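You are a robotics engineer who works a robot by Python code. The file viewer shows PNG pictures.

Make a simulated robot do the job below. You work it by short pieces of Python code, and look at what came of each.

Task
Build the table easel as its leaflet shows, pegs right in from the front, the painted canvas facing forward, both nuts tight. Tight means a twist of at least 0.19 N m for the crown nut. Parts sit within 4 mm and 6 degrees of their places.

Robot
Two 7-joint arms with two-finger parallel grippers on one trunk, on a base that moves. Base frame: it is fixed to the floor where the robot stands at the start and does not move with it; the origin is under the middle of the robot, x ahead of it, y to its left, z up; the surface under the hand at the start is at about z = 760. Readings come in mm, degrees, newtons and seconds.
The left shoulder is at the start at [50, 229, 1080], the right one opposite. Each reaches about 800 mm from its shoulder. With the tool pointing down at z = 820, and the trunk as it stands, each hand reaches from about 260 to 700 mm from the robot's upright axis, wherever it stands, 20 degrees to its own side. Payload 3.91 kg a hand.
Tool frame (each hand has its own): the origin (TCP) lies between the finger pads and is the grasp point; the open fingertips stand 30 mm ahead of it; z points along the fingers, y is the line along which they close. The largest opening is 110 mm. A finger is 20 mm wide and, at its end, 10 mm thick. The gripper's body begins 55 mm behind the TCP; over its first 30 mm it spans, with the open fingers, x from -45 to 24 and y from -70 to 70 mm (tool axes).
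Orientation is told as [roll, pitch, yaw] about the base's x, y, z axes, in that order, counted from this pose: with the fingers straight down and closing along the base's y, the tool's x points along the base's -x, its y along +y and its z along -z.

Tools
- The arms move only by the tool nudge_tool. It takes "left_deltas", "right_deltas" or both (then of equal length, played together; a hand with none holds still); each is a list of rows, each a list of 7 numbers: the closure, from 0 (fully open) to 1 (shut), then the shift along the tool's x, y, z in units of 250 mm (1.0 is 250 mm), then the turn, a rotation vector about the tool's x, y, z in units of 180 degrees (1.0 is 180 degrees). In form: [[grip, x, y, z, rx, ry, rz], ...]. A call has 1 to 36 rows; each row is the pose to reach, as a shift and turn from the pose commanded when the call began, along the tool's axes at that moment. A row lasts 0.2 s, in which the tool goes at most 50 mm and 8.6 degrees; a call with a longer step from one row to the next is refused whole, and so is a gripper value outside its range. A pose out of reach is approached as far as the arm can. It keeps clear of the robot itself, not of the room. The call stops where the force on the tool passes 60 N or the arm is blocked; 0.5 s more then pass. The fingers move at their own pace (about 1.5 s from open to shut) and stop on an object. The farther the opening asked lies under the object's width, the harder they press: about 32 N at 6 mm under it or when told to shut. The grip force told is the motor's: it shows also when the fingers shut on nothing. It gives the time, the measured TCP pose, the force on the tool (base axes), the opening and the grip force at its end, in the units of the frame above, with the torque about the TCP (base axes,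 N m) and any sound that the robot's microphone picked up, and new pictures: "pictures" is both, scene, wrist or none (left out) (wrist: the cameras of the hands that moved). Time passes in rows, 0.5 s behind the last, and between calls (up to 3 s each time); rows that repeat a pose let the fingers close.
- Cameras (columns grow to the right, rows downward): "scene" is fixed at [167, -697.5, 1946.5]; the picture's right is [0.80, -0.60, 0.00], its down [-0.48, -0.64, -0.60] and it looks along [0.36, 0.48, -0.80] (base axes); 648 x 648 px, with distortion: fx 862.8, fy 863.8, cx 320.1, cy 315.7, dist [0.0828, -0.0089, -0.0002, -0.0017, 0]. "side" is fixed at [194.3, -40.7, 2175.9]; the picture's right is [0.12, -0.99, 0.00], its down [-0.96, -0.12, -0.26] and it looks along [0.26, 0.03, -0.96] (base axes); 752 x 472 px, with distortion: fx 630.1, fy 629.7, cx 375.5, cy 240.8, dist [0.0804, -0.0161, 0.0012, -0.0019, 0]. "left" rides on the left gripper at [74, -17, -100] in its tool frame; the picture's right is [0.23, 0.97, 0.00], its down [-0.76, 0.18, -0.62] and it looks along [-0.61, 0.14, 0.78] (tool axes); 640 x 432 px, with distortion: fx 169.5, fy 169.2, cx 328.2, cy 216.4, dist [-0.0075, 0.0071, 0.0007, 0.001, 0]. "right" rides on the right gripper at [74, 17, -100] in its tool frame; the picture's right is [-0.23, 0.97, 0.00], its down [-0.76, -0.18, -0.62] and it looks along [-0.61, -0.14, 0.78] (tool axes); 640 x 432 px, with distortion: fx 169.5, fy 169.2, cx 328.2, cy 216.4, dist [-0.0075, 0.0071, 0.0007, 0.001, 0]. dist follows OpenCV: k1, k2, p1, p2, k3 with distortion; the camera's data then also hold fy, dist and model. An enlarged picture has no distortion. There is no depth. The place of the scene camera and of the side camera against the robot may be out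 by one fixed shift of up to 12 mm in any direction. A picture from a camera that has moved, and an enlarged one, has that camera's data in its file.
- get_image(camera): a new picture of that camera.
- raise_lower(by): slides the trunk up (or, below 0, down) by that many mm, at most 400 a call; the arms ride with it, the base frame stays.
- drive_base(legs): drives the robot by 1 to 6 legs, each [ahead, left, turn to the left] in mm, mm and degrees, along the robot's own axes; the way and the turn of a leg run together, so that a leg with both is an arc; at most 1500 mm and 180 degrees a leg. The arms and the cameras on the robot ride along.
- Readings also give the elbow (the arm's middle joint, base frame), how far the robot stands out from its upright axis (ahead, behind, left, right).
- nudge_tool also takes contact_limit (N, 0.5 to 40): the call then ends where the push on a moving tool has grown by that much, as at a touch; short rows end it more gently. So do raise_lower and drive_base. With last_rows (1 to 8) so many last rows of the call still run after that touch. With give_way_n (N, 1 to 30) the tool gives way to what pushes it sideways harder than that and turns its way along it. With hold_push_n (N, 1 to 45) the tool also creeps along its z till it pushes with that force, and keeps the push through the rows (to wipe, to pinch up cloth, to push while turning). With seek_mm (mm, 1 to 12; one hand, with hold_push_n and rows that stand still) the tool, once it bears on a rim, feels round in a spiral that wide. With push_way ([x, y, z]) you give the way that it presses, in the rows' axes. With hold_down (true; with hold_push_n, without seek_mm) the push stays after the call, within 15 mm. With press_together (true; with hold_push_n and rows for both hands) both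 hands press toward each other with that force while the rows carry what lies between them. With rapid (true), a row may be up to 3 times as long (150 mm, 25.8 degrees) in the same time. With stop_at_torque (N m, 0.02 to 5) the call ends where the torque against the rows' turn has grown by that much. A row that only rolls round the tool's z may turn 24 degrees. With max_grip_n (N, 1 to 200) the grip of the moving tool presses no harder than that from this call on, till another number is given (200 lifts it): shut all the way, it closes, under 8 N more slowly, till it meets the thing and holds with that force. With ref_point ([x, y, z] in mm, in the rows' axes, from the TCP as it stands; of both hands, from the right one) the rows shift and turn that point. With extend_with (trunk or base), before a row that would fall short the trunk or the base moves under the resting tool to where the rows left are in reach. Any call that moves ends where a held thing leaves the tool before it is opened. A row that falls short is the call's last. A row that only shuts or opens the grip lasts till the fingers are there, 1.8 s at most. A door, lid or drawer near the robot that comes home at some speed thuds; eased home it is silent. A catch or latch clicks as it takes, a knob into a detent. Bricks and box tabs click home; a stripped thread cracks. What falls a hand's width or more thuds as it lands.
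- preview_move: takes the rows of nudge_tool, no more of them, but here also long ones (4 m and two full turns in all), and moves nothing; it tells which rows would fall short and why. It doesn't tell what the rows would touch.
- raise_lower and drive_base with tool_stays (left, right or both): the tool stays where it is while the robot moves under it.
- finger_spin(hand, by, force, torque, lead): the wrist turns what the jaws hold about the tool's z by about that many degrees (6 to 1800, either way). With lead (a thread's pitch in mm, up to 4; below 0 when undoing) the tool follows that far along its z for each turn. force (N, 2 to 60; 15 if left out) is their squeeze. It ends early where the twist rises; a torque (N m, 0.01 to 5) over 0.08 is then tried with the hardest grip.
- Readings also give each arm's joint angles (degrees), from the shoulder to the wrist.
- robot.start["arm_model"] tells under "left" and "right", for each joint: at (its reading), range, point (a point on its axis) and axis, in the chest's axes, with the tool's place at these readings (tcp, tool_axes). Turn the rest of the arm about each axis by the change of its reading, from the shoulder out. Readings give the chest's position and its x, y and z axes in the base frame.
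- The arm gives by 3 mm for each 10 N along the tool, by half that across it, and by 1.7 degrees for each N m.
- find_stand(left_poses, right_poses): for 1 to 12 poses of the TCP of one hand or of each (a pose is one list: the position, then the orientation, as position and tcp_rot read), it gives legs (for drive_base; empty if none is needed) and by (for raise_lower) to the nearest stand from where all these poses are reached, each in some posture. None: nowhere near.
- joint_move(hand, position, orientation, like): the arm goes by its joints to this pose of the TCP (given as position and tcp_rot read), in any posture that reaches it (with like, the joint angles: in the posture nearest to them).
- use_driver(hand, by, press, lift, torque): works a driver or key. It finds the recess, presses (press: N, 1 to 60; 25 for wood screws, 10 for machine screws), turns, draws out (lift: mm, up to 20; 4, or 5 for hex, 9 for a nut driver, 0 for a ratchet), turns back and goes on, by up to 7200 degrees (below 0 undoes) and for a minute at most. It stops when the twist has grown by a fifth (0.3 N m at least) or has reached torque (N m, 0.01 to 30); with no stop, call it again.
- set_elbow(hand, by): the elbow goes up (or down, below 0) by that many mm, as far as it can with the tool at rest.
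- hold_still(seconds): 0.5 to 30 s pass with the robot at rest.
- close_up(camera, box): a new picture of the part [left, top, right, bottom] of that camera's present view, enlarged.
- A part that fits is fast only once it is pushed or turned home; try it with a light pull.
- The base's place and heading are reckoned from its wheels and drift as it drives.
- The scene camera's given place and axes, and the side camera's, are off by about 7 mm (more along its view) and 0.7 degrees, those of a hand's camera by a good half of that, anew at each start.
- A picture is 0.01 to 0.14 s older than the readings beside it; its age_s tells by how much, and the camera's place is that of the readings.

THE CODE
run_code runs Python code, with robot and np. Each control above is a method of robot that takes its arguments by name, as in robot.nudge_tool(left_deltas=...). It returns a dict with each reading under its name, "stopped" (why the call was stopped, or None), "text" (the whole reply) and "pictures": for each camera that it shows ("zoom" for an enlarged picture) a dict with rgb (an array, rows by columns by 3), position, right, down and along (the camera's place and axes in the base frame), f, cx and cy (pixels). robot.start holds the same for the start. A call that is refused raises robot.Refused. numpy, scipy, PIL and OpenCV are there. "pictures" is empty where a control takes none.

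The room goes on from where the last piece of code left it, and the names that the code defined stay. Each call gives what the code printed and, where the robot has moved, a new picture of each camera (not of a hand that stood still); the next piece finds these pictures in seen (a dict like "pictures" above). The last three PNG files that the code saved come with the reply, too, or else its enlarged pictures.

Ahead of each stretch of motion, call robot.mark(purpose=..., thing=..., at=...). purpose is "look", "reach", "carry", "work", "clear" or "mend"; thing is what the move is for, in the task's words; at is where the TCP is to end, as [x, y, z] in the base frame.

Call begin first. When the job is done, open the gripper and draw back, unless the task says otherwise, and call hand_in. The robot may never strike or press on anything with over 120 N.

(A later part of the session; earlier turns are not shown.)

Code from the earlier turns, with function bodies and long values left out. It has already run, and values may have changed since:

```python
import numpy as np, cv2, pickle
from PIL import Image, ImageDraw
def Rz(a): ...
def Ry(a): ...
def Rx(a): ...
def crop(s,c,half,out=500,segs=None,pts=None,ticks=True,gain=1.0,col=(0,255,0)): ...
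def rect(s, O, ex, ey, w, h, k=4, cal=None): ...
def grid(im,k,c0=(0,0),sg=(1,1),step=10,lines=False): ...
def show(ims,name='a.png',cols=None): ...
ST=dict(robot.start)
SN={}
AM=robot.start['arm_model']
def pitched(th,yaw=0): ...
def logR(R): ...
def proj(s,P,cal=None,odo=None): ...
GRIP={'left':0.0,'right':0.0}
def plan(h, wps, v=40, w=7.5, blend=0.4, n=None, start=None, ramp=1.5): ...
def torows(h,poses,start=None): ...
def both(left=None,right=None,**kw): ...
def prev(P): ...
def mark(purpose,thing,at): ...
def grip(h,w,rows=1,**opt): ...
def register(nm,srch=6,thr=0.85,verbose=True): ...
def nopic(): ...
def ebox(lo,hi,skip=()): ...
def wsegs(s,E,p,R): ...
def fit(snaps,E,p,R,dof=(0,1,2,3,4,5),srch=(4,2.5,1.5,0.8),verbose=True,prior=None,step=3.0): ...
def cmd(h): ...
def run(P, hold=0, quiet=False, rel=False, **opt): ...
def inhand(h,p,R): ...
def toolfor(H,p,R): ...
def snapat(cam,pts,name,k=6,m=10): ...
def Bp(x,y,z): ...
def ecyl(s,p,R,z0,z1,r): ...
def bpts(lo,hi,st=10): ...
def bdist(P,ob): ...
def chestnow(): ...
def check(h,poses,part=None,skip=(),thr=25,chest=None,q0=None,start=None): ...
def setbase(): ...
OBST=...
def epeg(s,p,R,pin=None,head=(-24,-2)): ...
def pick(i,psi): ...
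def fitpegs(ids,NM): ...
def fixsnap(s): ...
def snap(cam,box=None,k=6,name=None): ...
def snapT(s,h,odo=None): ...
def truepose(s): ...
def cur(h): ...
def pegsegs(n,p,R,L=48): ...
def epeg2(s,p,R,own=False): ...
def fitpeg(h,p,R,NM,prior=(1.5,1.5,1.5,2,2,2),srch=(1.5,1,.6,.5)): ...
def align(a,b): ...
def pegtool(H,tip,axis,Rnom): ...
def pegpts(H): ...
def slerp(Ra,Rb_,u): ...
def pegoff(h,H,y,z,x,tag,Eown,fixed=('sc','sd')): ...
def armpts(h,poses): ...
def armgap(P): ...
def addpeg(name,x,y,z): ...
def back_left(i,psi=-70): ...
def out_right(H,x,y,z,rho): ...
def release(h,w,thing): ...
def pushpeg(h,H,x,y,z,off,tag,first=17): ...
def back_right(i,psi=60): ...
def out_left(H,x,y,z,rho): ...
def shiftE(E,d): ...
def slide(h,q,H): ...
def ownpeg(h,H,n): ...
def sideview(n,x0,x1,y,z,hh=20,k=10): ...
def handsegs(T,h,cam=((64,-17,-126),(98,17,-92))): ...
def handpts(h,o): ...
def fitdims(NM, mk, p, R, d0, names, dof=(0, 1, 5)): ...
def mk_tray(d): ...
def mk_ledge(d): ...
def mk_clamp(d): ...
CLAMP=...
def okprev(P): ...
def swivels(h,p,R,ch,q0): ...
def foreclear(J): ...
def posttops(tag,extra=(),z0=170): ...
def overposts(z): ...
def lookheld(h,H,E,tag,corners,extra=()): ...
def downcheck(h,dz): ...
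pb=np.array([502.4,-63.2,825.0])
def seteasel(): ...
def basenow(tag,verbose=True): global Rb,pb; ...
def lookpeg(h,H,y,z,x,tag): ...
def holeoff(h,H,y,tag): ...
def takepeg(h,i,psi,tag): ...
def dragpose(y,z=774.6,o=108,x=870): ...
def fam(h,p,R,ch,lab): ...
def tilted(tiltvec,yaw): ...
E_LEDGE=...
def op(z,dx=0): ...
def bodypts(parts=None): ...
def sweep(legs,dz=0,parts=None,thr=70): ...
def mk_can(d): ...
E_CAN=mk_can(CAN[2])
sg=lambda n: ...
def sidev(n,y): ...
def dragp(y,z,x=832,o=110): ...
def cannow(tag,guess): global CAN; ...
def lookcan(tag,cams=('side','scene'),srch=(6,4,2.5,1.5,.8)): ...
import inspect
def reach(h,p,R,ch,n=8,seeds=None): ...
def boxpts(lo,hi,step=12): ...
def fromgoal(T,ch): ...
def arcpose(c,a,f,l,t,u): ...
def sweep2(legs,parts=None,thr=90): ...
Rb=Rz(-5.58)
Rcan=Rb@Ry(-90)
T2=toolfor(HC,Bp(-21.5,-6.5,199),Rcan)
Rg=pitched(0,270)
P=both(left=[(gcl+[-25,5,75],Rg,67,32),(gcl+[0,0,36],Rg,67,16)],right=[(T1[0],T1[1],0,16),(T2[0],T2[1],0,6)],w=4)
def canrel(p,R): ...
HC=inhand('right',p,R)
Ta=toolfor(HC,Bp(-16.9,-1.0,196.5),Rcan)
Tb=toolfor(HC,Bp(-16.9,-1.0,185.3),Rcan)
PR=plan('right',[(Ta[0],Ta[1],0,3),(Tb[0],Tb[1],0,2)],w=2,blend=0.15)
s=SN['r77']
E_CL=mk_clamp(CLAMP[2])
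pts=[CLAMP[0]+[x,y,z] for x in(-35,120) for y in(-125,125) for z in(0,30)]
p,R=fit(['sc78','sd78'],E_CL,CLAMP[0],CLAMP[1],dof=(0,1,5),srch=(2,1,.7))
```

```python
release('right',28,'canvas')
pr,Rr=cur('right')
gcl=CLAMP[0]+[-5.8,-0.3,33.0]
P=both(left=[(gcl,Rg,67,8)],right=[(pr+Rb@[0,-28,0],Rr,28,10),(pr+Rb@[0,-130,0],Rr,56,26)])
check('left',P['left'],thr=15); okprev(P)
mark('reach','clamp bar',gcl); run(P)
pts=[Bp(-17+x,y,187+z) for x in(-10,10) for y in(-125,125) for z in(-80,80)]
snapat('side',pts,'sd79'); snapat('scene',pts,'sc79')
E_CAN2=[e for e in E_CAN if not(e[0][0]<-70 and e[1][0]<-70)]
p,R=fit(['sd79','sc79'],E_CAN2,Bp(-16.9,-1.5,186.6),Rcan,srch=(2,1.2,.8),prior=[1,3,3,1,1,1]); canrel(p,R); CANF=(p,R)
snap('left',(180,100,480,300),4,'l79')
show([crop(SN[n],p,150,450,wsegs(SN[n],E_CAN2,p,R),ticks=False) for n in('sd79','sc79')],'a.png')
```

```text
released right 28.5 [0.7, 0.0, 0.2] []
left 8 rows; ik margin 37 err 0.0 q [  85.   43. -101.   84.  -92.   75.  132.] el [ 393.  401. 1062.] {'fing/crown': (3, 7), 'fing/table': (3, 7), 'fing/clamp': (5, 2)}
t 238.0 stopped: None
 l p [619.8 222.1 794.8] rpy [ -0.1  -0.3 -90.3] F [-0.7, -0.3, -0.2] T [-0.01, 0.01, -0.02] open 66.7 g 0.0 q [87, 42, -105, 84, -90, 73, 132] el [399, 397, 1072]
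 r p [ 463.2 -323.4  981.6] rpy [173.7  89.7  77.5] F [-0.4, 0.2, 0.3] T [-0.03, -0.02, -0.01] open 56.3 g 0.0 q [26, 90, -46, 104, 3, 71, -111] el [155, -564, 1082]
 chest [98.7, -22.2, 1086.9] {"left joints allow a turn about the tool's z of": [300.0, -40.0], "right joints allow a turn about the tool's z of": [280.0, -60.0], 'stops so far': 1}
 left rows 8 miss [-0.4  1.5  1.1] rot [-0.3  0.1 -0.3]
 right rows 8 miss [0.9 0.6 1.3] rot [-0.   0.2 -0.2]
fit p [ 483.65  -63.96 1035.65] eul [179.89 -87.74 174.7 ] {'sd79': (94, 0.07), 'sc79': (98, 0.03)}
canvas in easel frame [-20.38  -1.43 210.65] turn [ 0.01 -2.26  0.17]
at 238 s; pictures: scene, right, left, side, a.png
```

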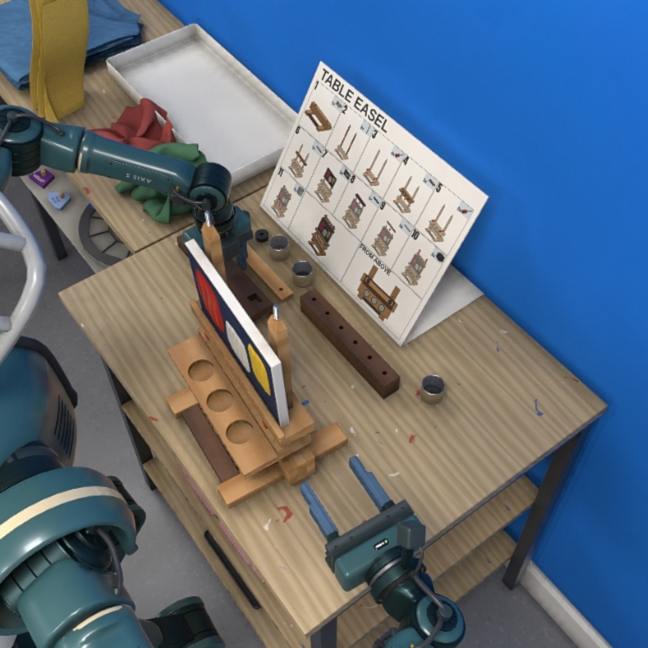

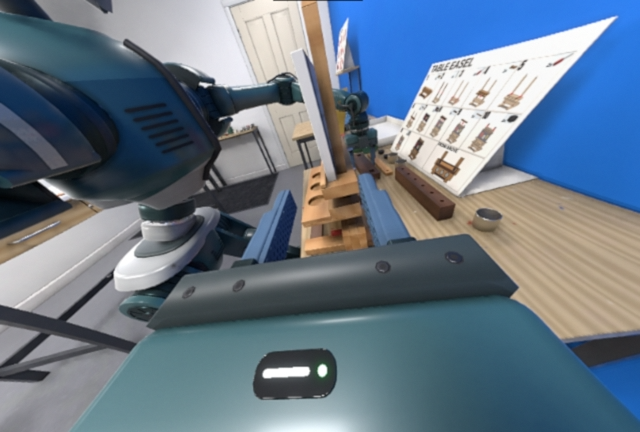

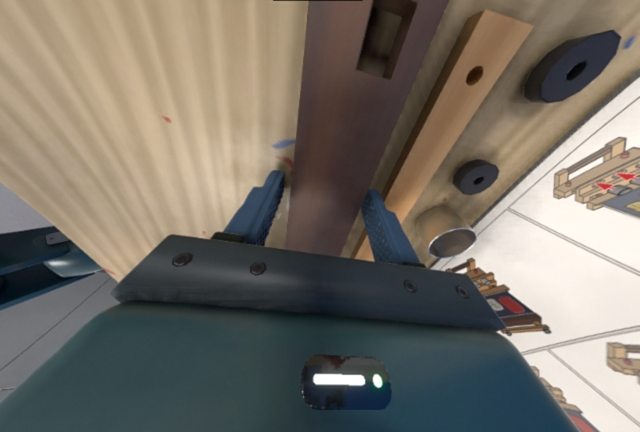

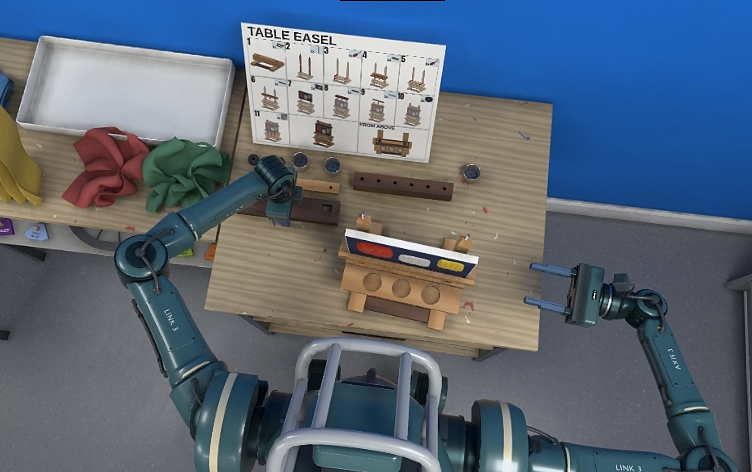

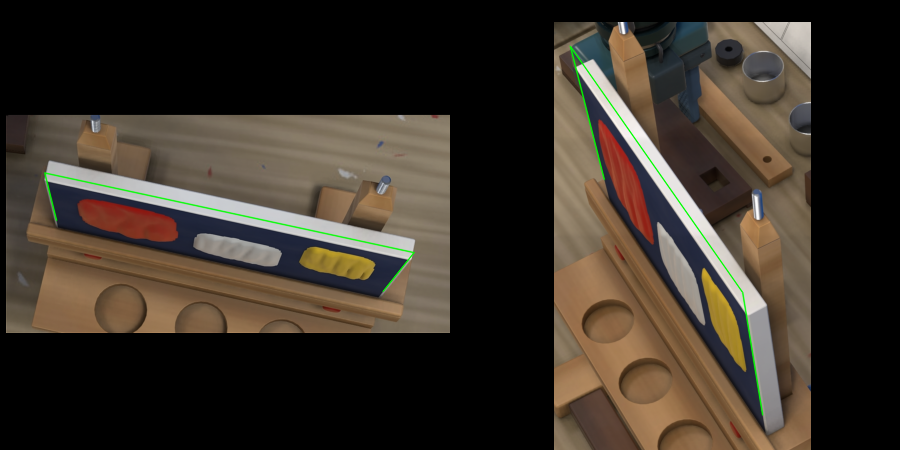

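```python
E_CT=E_CAN2
p,R=fit(['sd79','sc79'],E_CT,Bp(-20,-1.5,186.6),Rb@Ry(-2.3)@Ry(-90),dof=(0,1,3,4,5),srch=(3,2,1.2,.8),prior=[3,3,3,1,1,1]); canrel(p,R); CANF=(p,R)
print('top centre',Rb.T@(p+R@[75,0,0]-pb),'bottom centre',Rb.T@(p+R@[-75,0,0]-pb))
Eb=ebox((-75,-120,-7),(75,120,7))
snap('right',(270,20,400,260),6,'r79'); s=SN['r79']
pts=[Bp(-90,130,0),Bp(40,-140,0),Bp(-90,-140,0),Bp(40,130,0),Bp(0,-90,330),Bp(0,90,330)]
snapat('scene',pts,'sc79'); snapat('side',pts,'sd79')
show([crop(SN[n],p,160,750,wsegs(SN[n],E_CT+Eb,p,R),ticks=False) for n in('sd79','sc79')],'a.png')
Image.fromarray(s.rgb).save('b.png')
```

```text
fit p [ 484.61  -64.03 1011.6 ] eul [179.15 -87.77 175.42] {'sd79': (174, 0.06), 'sc79': (174, 0.04)}
canvas in easel frame [-19.41  -1.41 186.6 ] turn [ 0.04 -2.23  0.16]
top centre [-22.32  -1.46 261.54] bottom centre [-16.5   -1.36 111.66]
at 238 s; pictures: a.png, b.png
```

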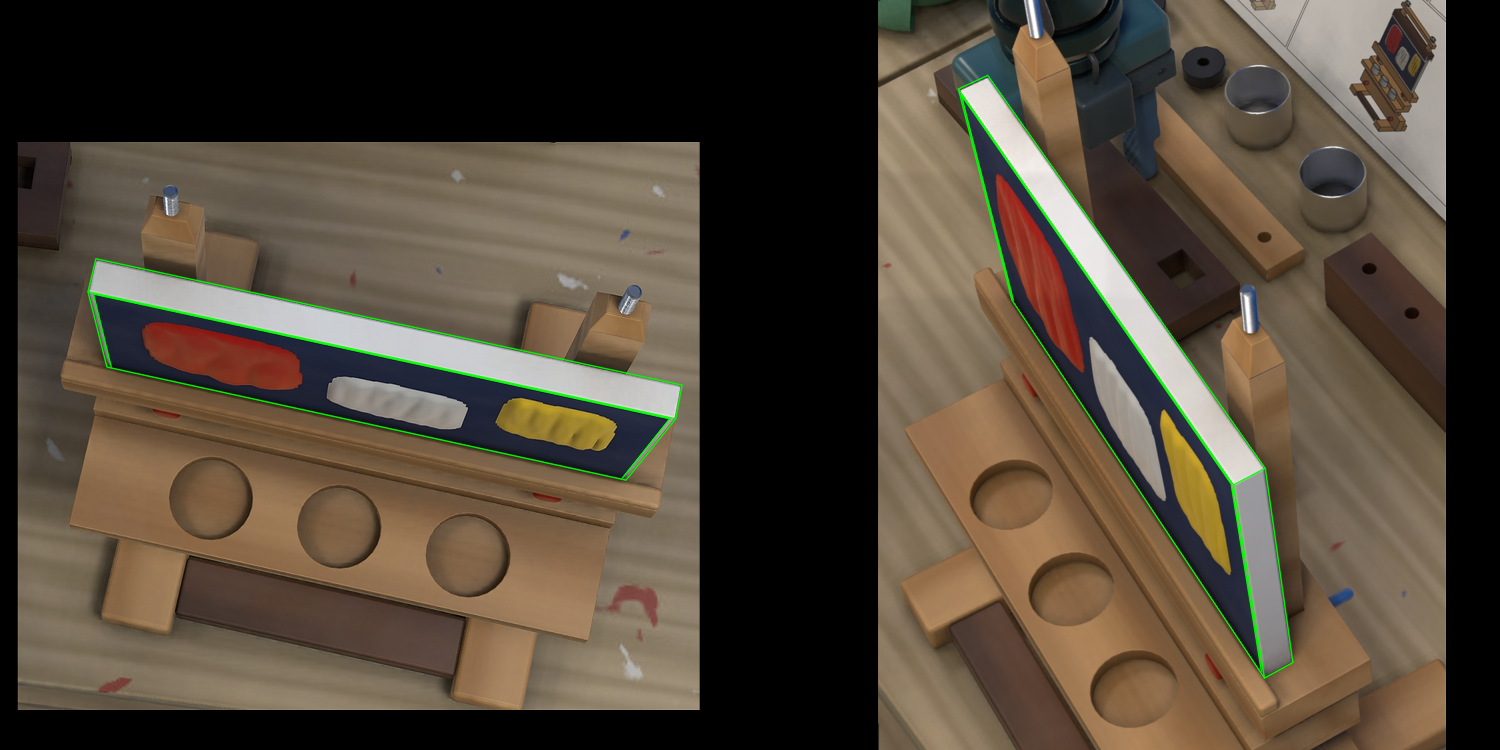

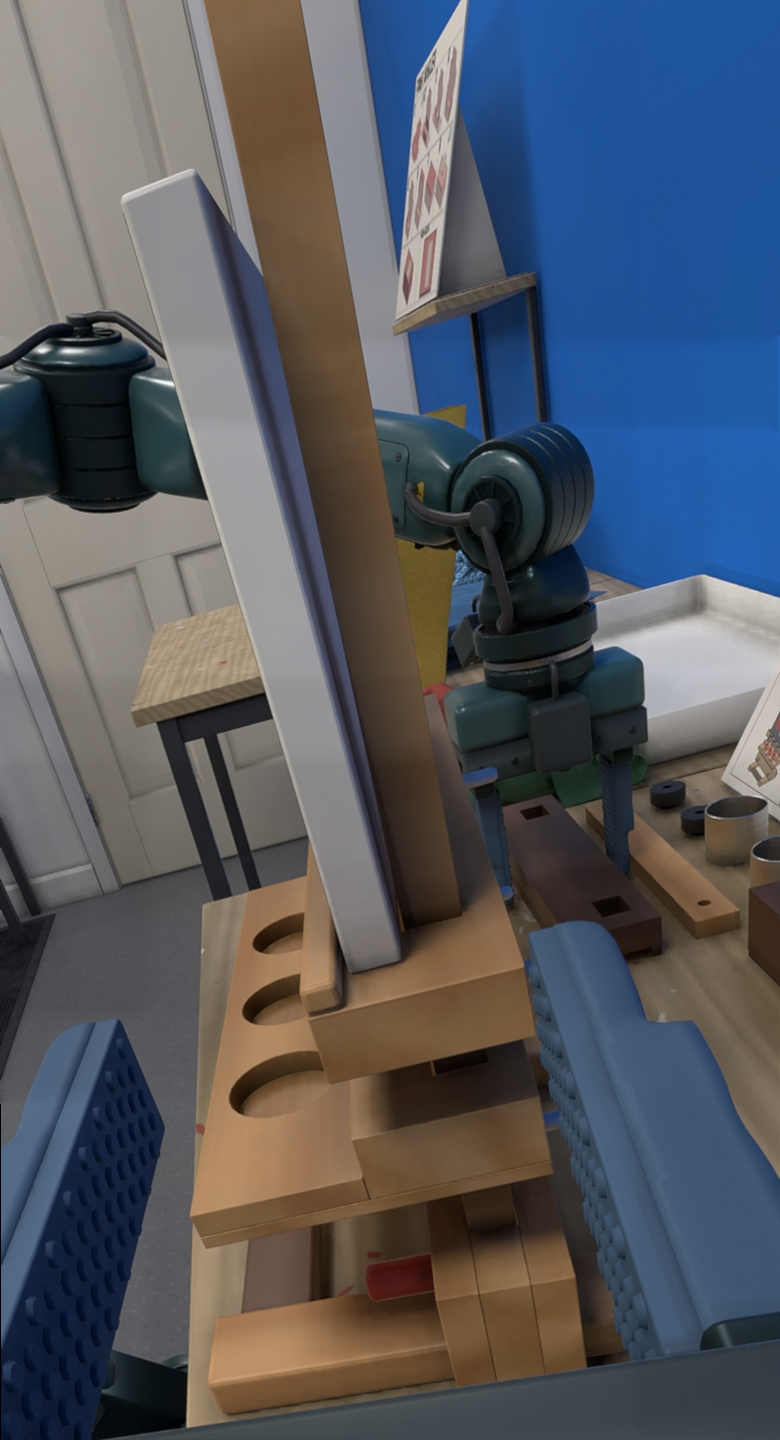

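```python
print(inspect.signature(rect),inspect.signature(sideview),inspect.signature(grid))
pl,Rl=fit(['sd79','sc79','r79'],E_LEDGE,Bp(-.5,0,91.8),Rb,srch=(2,1.2,.8),prior=[3,3,3,2,2,2])
print('ledge',Rb.T@(pl-pb),np.degrees(logR(Rb.T@Rl)))
def planeview(s,o,u,v,w,h,k=12,step=5):
    U,V=np.meshgrid(np.linspace(-w,w,int(2*w*k)),np.linspace(h,-h,int(2*h*k)))
    W=o+U[...,None]*u+V[...,None]*v; uv=np.array(proj(s,W.reshape(-1,3))).reshape(U.shape+(2,)).astype(np.float32)
    im=cv2.remap(s.rgb,uv[...,0],uv[...,1],cv2.INTER_CUBIC); im=np.clip(255*(im/255.)**0.7,0,255).astype(np.uint8).copy()
    for a in np.arange(-int(w/step)*step,w,step):
        x=int((a+w)*k); cv2.line(im,(x,0),(x,14),(0,255,0),1); cv2.line(im,(x,im.shape[0]-14),(x,im.shape[0]),(0,255,0),1); cv2.putText(im,str(int(a)),(x-8,26),0,.35,(0,255,0),1)
    for a in np.arange(-int(h/step)*step,h,step):
        y=int((h-a)*k); cv2.line(im,(0,y),(14,y),(0,255,0),1); cv2.line(im,(im.shape[1]-14,y),(im.shape[1],y),(0,255,0),1); cv2.putText(im,str(int(a)),(16,y+4),0,.35,(0,255,0),1)
    return im
ims=[planeview(SN[n],CLAMP[0]+[0,-117.8,12],np.array([1.,0,0]),np.array([0,0,1.]),42,20,k=8) for n in('r76','r77','sc78','r73')]
show(ims,'a.png',2)
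```

```text
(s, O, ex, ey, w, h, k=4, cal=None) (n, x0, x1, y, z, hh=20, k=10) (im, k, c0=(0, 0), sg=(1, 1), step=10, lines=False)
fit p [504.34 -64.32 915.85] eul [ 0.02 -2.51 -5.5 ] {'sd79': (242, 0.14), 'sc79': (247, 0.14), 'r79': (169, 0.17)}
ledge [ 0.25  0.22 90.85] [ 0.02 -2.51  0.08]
at 238 s; pictures: a.png
```

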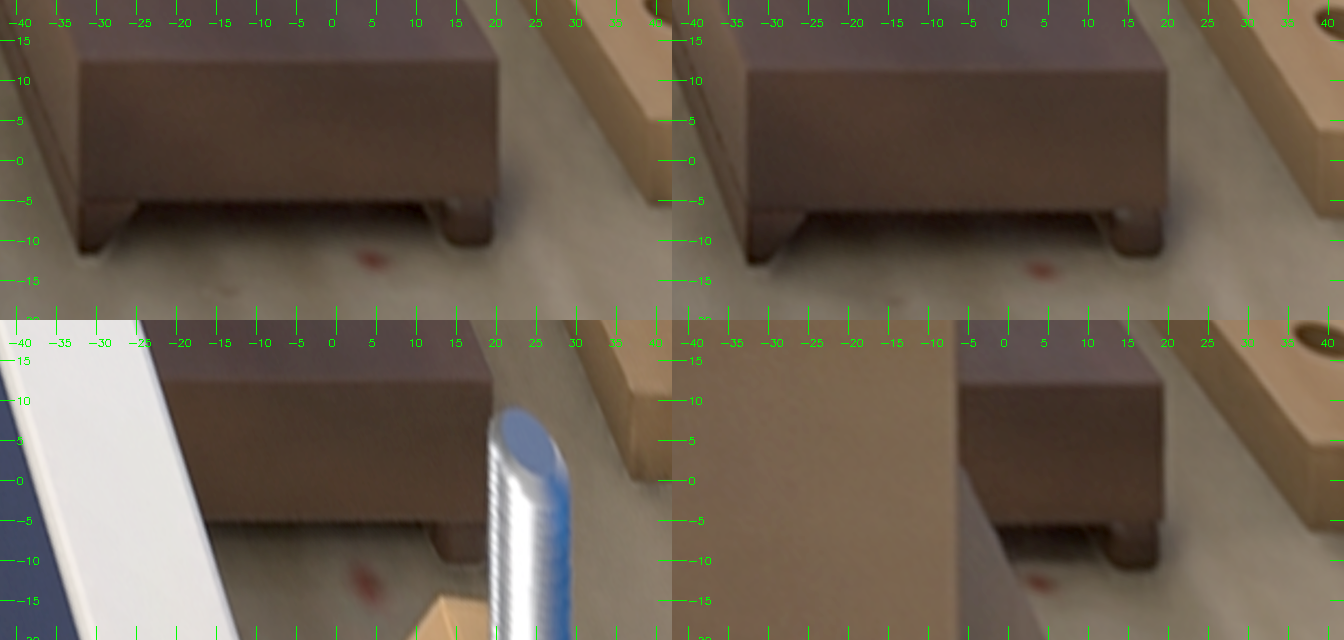

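```python
OBST['canvas']=(CANF[0],CANF[1],(-75,-120,-7),(75,120,7))
mark('reach','clamp bar',cur('left')[0]); grip('left',0)
print(ST['left_opening'],ST['left_ft_force'],ST['left_gripper_force'])
pts=[CLAMP[0]+[x,y,z] for x in(-35,25) for y in(-125,125) for z in(0,30)]
snapat('scene',pts,'sc80'); snapat('side',pts,'sd80')
p,R=fit(['sc78'.replace('78','80'),'sd80'],E_CL,CLAMP[0],CLAMP[1],dof=(0,1,5),srch=(2,1,.7))
HK=inhand('left',p,R); print(HK); del OBST['clamp']
KP=boxpts((-32.8,-117.8,0),(20,117.8,24.4),10)@HK[1].T+HK[0]
# plan: trunk up 190, then over the posts
ch=chestnow(); DZ=190; p0,R0_=cur('left'); st=(p0+[0,0,DZ],R0_)
ZH=1152+9
Ta=toolfor(HK,np.array([600,205,1120.]),Rz(-2)); Tb=toolfor(HK,op(ZH+25)[0]+[12,60,0],op(0)[1]); Tc_=toolfor(HK,*op(ZH))
PL=plan('left',[(Ta[0],Ta[1],0,40),(Tb[0],Tb[1],0,32),(Tc_[0],Tc_[1],0,16)],w=4,start=st)
check('left',PL,KP,thr=60,chest=(ch[0],ch[1],ch[2]+DZ,ch[3]),start=st)
nopic()
```

```text
t 239.0 stopped: None
 l p [619.6 221.  794.7] rpy [ -0.1  -0.2 -90.3] F [0.6, -0.2, -0.5] T [-0.01, -0.06, 0.02] open 52.6 g 31.6 q [87, 42, -105, 84, -90, 73, 132] el [397, 395, 1070]
 r p [ 462.6 -323.5  980.8] rpy [169.9  89.6  73.7] F [-0.8, -0.4, -0.5] T [0.02, 0.02, -0.01] open 56.3 g 0.0 q [26, 90, -46, 104, 3, 71, -111] el [155, -564, 1082]
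 chest [98.7, -22.2, 1086.9] {'left_mean force': [0.19, -0.09, 0.17], 'right_mean force': [0.11, -0.15, -0.21], "left joints allow a turn about the tool's z of": [300.0, -40.0], 'stops so far': 1}
52.6 [0.6, -0.2, -0.5] 31.6
fit p [625.59 220.74 760.72] eul [ 0.    0.   -0.04] {'sc80': (135, 0.12), 'sd80': (184, 0.14)}
(array([-0.06,  6.04, 33.97]), array([[ 0.,  1., -0.],
       [ 1., -0., -0.],
       [-0., -0., -1.]]))
left 17 rows; ik margin 15 err 0.0 q [ 132.    2. -118.   92.  -45.   69.  155.] el [ 389.  202. 1477.] {'part/studL': (4, 8), 'part/studR': (8, 16), 'part/postL': (17, 7), 'fing/studL': (23, 10), 'part/postR': (31, 16), 'fing/postL': (43, 9)}
at 239 s; pictures: scene, left, side, z.png
```

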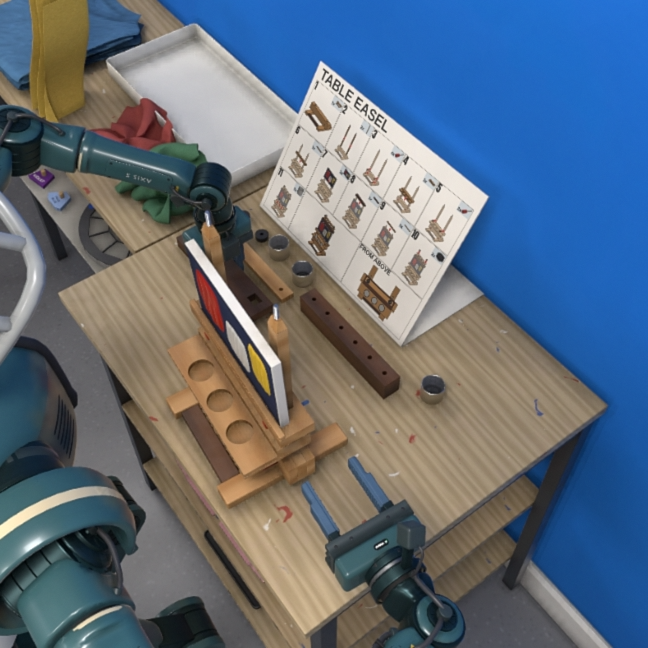

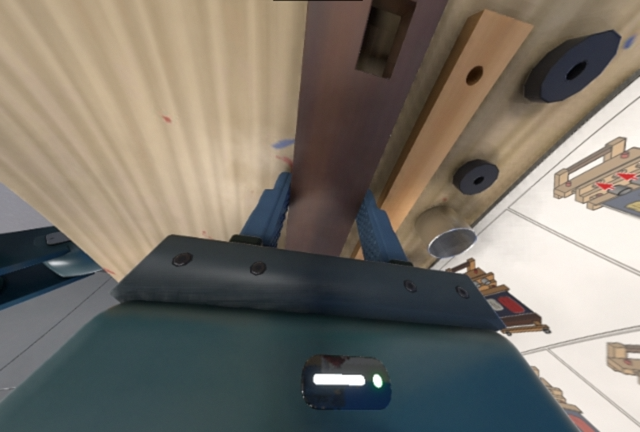

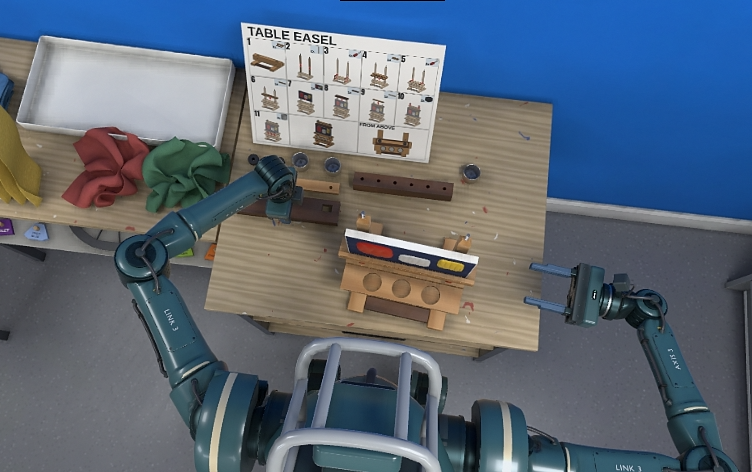

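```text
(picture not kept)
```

```python
ch=chestnow(); lo,hi=np.array(AM['left']['range']).T
T_=[('clampHi',Tc_[0]+[0,0,20],Tc_[1]),('crownPick',(681,221,793),pitched(0,270)),('nut1',(727.4,320.5,793),pitched(0,270)),('nut2',(727.4,259,793),pitched(0,270)),('nutL',Bp(0,90,365),pitched(0,264)),('nutR',Bp(0,-90,365),pitched(0,220))]
for z in(950,1000,1050,1100,1150,1190,1230,1280):
    o=[]
    for nm,p_,R_ in T_:
        m,q,J=reach('left',np.array(p_,float),R_,(ch[0],ch[1],z,ch[3]),n=6)
        o.append((nm,round(m),None if q is None else (int(np.argmin(np.minimum(q-lo,hi-q)))+1,int(q[3]))))
    print(z,o)
r=robot.find_stand(left_poses=[[727.4,318,793,0,0,-90]]); print(r['text'])
nopic()
```

```text
950 [('clampHi', -99, None), ('crownPick', 17, (3, 66)), ('nut1', 19, (3, 39)), ('nut2', 18, (3, 44)), ('nutL', -99, None), ('nutR', -99, None)]
1000 [('clampHi', -99, None), ('crownPick', 19, (6, 67)), ('nut1', 20, (6, 39)), ('nut2', 20, (6, 45)), ('nutL', 8, (6, 56)), ('nutR', -99, None)]
1050 [('clampHi', 11, (6, 52)), ('crownPick', 22, (6, 65)), ('nut1', 25, (6, 37)), ('nut2', 24, (6, 42)), ('nutL', 16, (6, 70)), ('nutR', -99, None)]
1100 [('clampHi', 20, (2, 65)), ('crownPick', 27, (6, 62)), ('nut1', 29, (4, 30)), ('nut2', 30, (6, 37)), ('nutL', 19, (1, 80)), ('nutR', 8, (2, 48))]
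1150 [('clampHi', 21, (1, 75)), ('crownPick', 33, (6, 56)), ('nut1', 13, (4, 14)), ('nut2', 26, (4, 27)), ('nutL', 20, (3, 88)), ('nutR', 11, (2, 59))]
1190 [('clampHi', 21, (2, 81)), ('crownPick', 38, (6, 50)), ('nut1', -99, None), ('nut2', -99, None), ('nutL', 19, (3, 93)), ('nutR', 13, (2, 65))]
1230 [('clampHi', 21, (3, 86)), ('crownPick', 40, (4, 41)), ('nut1', -99, None), ('nut2', -99, None), ('nutL', 18, (3, 97)), ('nutR', 14, (2, 70))]
1280 [('clampHi', 19, (3, 90)), ('crownPick', 18, (4, 20)), ('nut1', -99, None), ('nut2', -99, None), ('nutL', 16, (3, 101)), ('nutR', 14, (2, 74))]
legs: [[-75.0, 225.0, 0.0], [0.0, 0.0, -60.0]]
by: 0.0
at 239 s; pictures: scene, side, z.png
```

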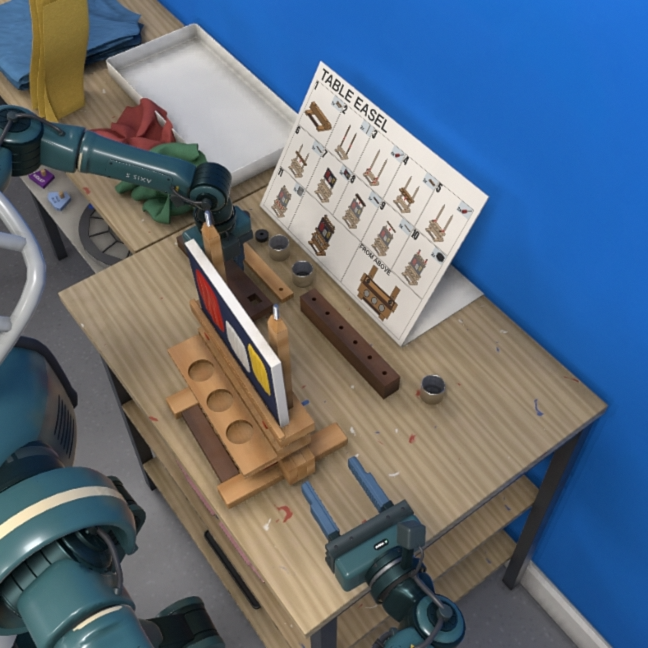

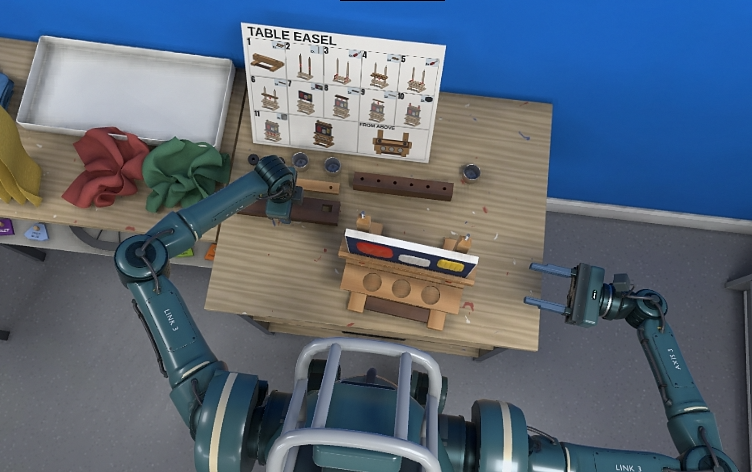

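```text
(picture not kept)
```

```python
def pv(h,poses):
    r=robot.preview_move(**{h+'_deltas':torows(h,[(np.array(p,float),R,GRIP[h]) for p,R in poses],cmd(h))}); print(r['text'][:700]); print('--')
pv('left',[((680,280,840),pitched(0,270)),((727.4,319,830),pitched(0,270)),((727.4,319,793),pitched(0,270))])
pv('left',[((680,280,840),pitched(0,270)),((727.4,259,830),pitched(0,270)),((727.4,259,793),pitched(0,270))])
for dz in(0,45,90):
    print('trunk +',dz); pv('left',[((600,200,1150-dz),pitched(0,270)),(Tc_[0]+[0,30,20-dz],Tc_[1]),(Tc_[0]+[0,0,-dz],Tc_[1]),(Bp(0,-90,370-dz),pitched(0,230))])
nopic()
```

```text
every row is in reach
--
every row is in reach
--
trunk + 0
every row is in reach
--
trunk + 45
every row is in reach
--
trunk + 90
every row is in reach
--
at 239 s; pictures: scene, side, z.png
```

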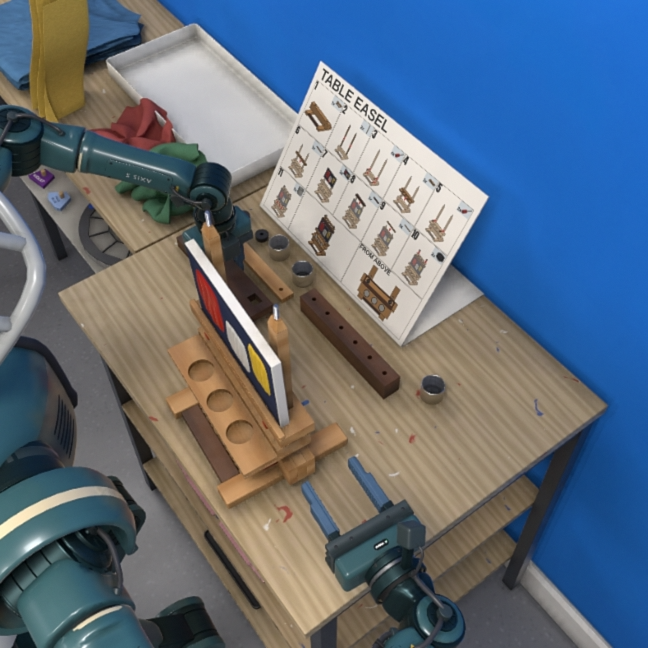

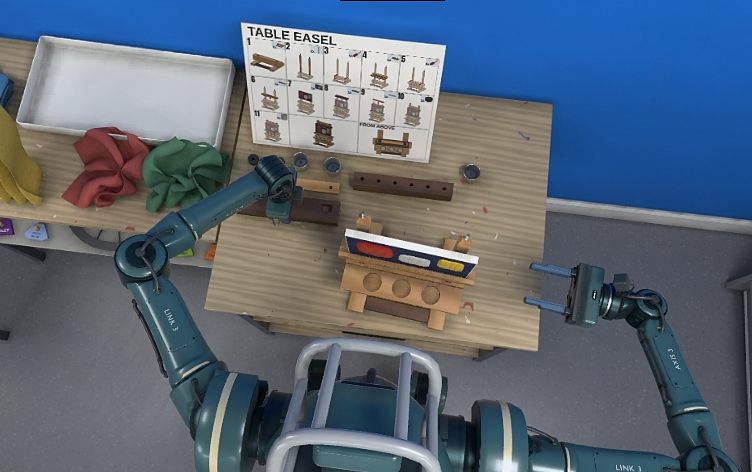

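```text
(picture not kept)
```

```python
p0,R0_=cur('left')
T0=(p0+[0,0,60],R0_)
Ta=toolfor(HK,np.array([580,205,1160.]),Rz(-2)); Tb=toolfor(HK,op(ZH+22)[0]+[10,50,0],op(0)[1]); Tc_=toolfor(HK,*op(ZH))
PL=plan('left',[(T0[0],T0[1],0,25),(Ta[0],Ta[1],0,42),(Tb[0],Tb[1],0,32),(Tc_[0],Tc_[1],0,14)],w=4)
check('left',PL,KP,thr=50); okprev({'left':PL}); armgap({'left':PL})
d=[min(bdist(p+KP@R.T,OBST[o]).min() for o in('studL','postL','canvas','studR')) for p,R,g in PL]; print(np.round(d))
assert min(d[:-4])>14
mark('carry','clamp bar',Tc_[0]); run({'left':PL})
KC=[(x,y,z) for x in(-33,20) for y in(-118,118) for z in(0,24)]
p,R=lookheld('left',HK,E_CL,'81',KC)
```

```text
left 23 rows; ik margin 14 err 0.0 q [ 145.   -0. -113.   67.  -32.   96.  143.] el [ 336.  186. 1336.] {'part/table': (4, 0), 'fing/table': (8, 0), 'part/studL': (8, 22), 'part/studR': (8, 22), 'part/crown': (22, 0), 'part/apron': (29, 0), 'part/postL': (29, 12), 'fing/studL': (29, 16), 'part/postR': (31, 22), 'fing/apron': (32, 0), 'fing/crown': (37, 0), 'part/rack': (47, 0), 'part/ledge': (47, 5)}
arm gap 283 at 22
[103.  99.  97.  94.  88.  83.  78.  73.  69.  62.  47.  31.  13.  17.  20.  23.  26.  28.  25.  20.  15.  10.   8.]
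Traceback (most recent call last):
  File "code122", line 7, in <module>
    assert min(d[:-4])>14
           ^^^^^^^^^^^^^^
AssertionError
at 239 s; pictures: scene, side
```

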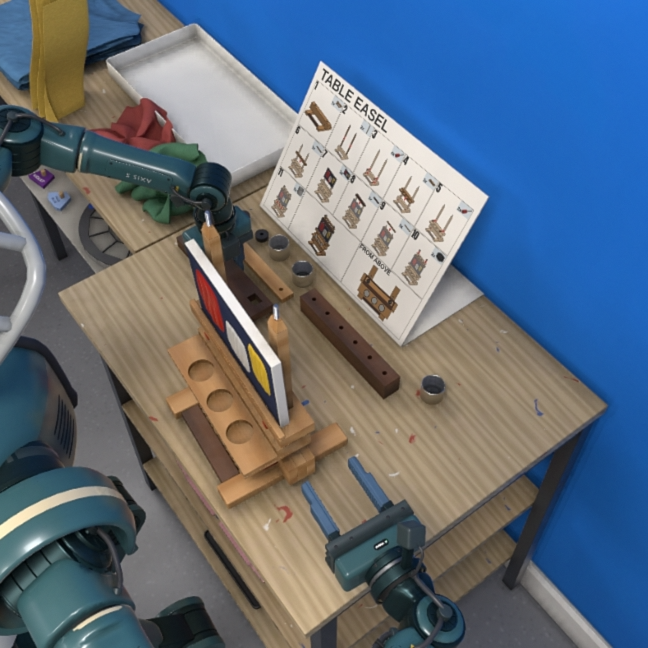

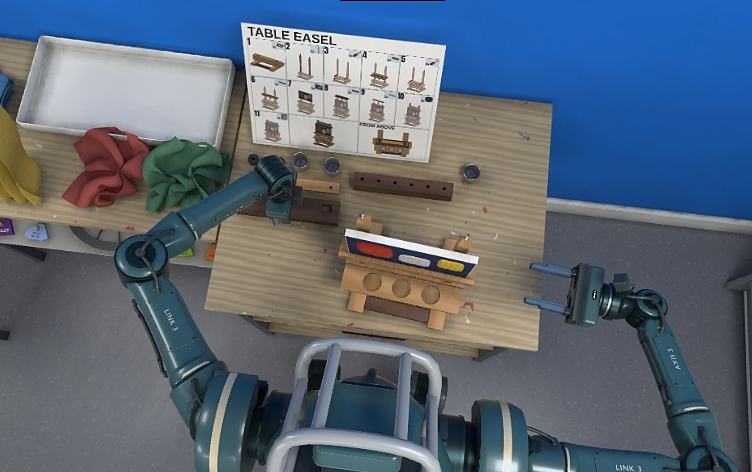

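```python
Ta=toolfor(HK,np.array([585,210,1182.]),Rz(-2)); Tb=toolfor(HK,op(ZH+24)[0]+[10,50,0],op(0)[1])
PL=plan('left',[(T0[0],T0[1],0,25),(Ta[0],Ta[1],0,42),(Tb[0],Tb[1],0,32),(Tc_[0],Tc_[1],0,14)],w=4)
check('left',PL,KP,thr=30); okprev({'left':PL})
d=[min(bdist(p+KP@R.T,OBST[o]).min() for o in('studL','postL','canvas','studR')) for p,R,g in PL]; print(np.round(d))
assert min(d[:-4])>18
mark('carry','clamp bar',Tc_[0]); run({'left':PL})
KC=[(x,y,z) for x in(-33,20) for y in(-118,118) for z in(0,24)]
p,R=lookheld('left',HK,E_CL,'81',KC)
```

```text
left 23 rows; ik margin 13 err 0.0 q [ 145.   -0. -113.   67.  -32.   96.  143.] el [ 335.  186. 1336.] {'part/table': (4, 0), 'fing/table': (8, 0), 'part/studL': (8, 22), 'part/studR': (8, 22), 'part/crown': (22, 0), 'part/apron': (29, 0)}
[103.  98.  97.  94.  90.  85.  81.  77.  74.  69.  57.  43.  29.  30.  31.  31.  31.  31.  27.  21.  15.  10.   8.]
t 243.9 stopped: None
 l p [ 496.8  -64.4 1195.1] rpy [ -0.1   0.  -95.9] F [-0.1, 0.0, -1.4] T [0.01, 0.03, 0.03] open 52.6 g 31.7 q [138, 2, -103, 67, -41, 100, 149] el [362, 191, 1316]
 r p [ 463.2 -323.4  981.5] rpy [174.9  89.7  78.7] F [0.0, -0.1, -0.5] T [0.03, 0.03, -0.01] open 56.3 g 0.1 q [26, 90, -46, 104, 3, 71, -111] el [155, -564, 1082]
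 chest [98.8, -22.2, 1086.9] {"left joints allow a turn about the tool's z of": [330.0, -50.0], 'stops so far': 1}
 left rows 23 miss [-0.2 -0.6  0.1] rot [ 0.2  0.  -0.1]
pred [ 502.7  -65.  1161.1] [ 0.23  0.04 -5.64]
fit p [ 503.1   -65.02 1162.19] eul [ 0.64  0.18 -5.47] {'sd81': (170, 0.06), 'sc81': (162, 0.07)}
 post 90 in part frame [-0.14  0.23]
 post -90 in part frame [-0.33  0.67]
at 244 s; pictures: scene, left, side, a.png
```

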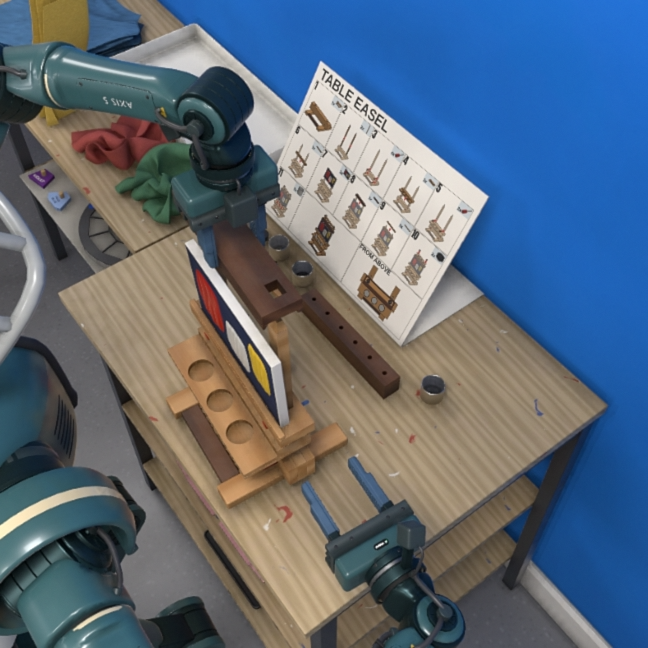

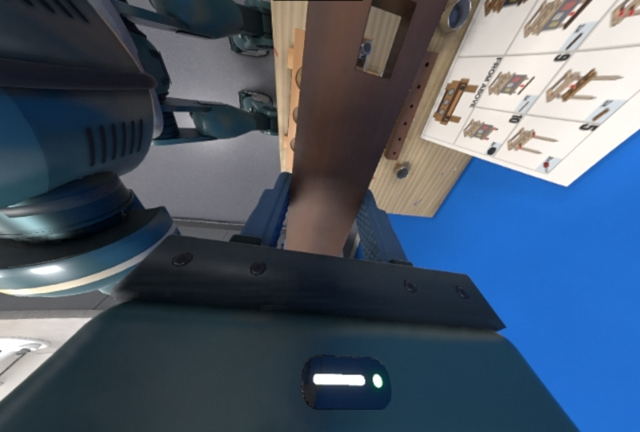

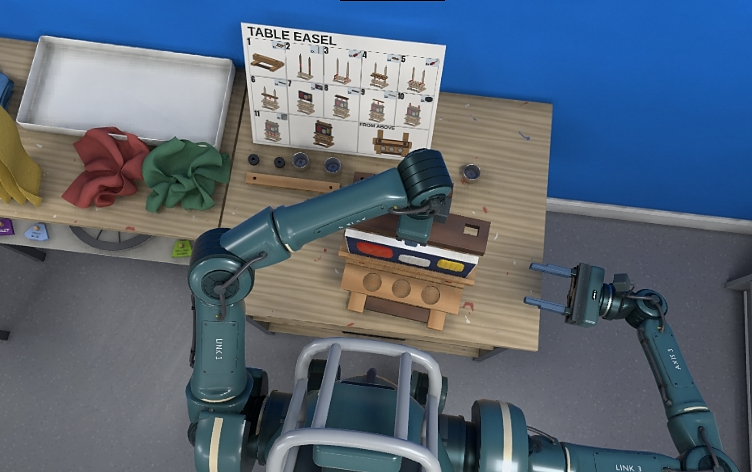

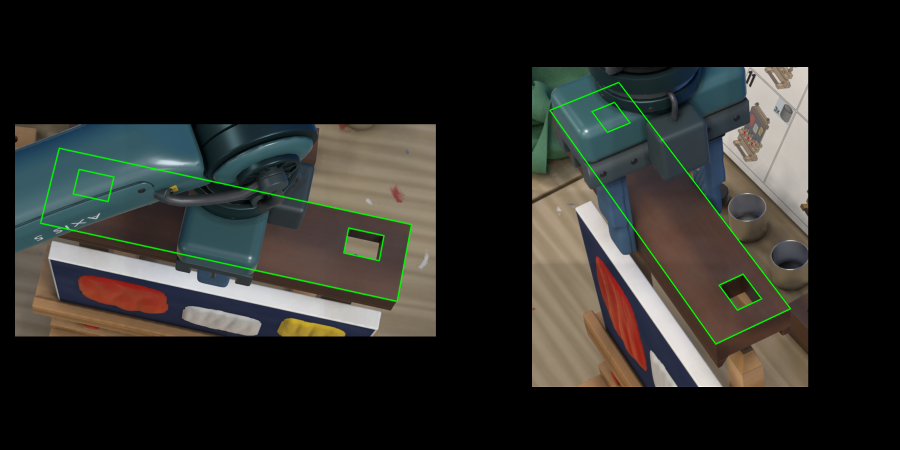

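```python
HK=inhand('left',p,Rz(-5.5)@Rx(.35)@Ry(.1))
Tq=toolfor(HK,*op(1128,-0.1)); Tr=toolfor(HK,*op(1092.5,0.0))
PL=plan('left',[(Tq[0],Tq[1],0,5),(Tr[0],Tr[1],0,5)],w=2)
mark('carry','clamp bar',Tr[0]); run({'left':PL},rel=True,contact_limit=4)
p,R=lookheld('left',HK,E_CL,'82',KC)
snap('right',(250,0,380,130),6,'r82')
pts=[Bp(-17+x,y,187+z) for x in(-20,40) for y in(-125,125) for z in(-80,120)]
snapat('side',pts,'sd82'); snapat('scene',pts,'sc82')
pc,Rc=fit(['sd82','sc82','r82'],E_CT,*CANF,dof=(0,1,3,4,5),srch=(2,1.2,.8),prior=[3,3,3,1,1,1]); canrel(pc,Rc)
for y in(-118,118): print('canvas front top edge in clamp frame',R.T@(pc+Rc@[75,y,7]-p))
ims=[planeview(SN[n],p+R@[0,-118.5,0],R[:,0],R[:,2],48,32,k=7) for n in('r82','sc82')]
show(ims,'b.png',2)
```

```text
t 247.4 stopped: None
 l p [ 497.2  -64.  1123.3] rpy [ -0.1  -0.5 -95.8] F [-0.4, 0.2, -1.8] T [-0.05, -0.02, 0.02] open 52.6 g 31.5 q [135, 5, -106, 80, -44, 88, 153] el [376, 206, 1307]
 r p [ 463.3 -323.4  981.5] rpy [175.   89.5  78.8] F [0.0, 0.1, -0.1] T [0.03, -0.02, 0.01] open 56.3 g 0.1 q [26, 90, -46, 104, 3, 71, -111] el [156, -565, 1081]
 chest [98.9, -22.2, 1087.5] {"left joints allow a turn about the tool's z of": [340.0, -50.0], 'stops so far': 1}
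 left rows 16 miss [ 0.6 -0.3 -2.1] rot [-0.1  0.1  0.1]
pred [ 503.5  -64.9 1090.4] [-0.15  0.1  -5.4 ]
fit p [ 503.14  -65.22 1091.95] eul [-0.12  0.08 -5.53] {'sd82': (192, 0.07), 'sc82': (159, 0.05)}
 post 90 in part frame [-0.29  0.42]
 post -90 in part frame [-0.29  0.86]
fit p [ 484.32  -64.04 1011.6 ] eul [179.95 -87.64 174.59] {'sd82': (158, 0.09), 'sc82': (159, 0.11)}
canvas in easel frame [-19.71  -1.45 186.6 ] turn [ 0.   -2.36  0.12]
canvas front top edge in clamp frame [ -28.76 -118.65   -6.  ]
canvas front top edge in clamp frame [-29.08 117.35  -5.48]
at 247 s; pictures: scene, left, side, a.png, b.png
```

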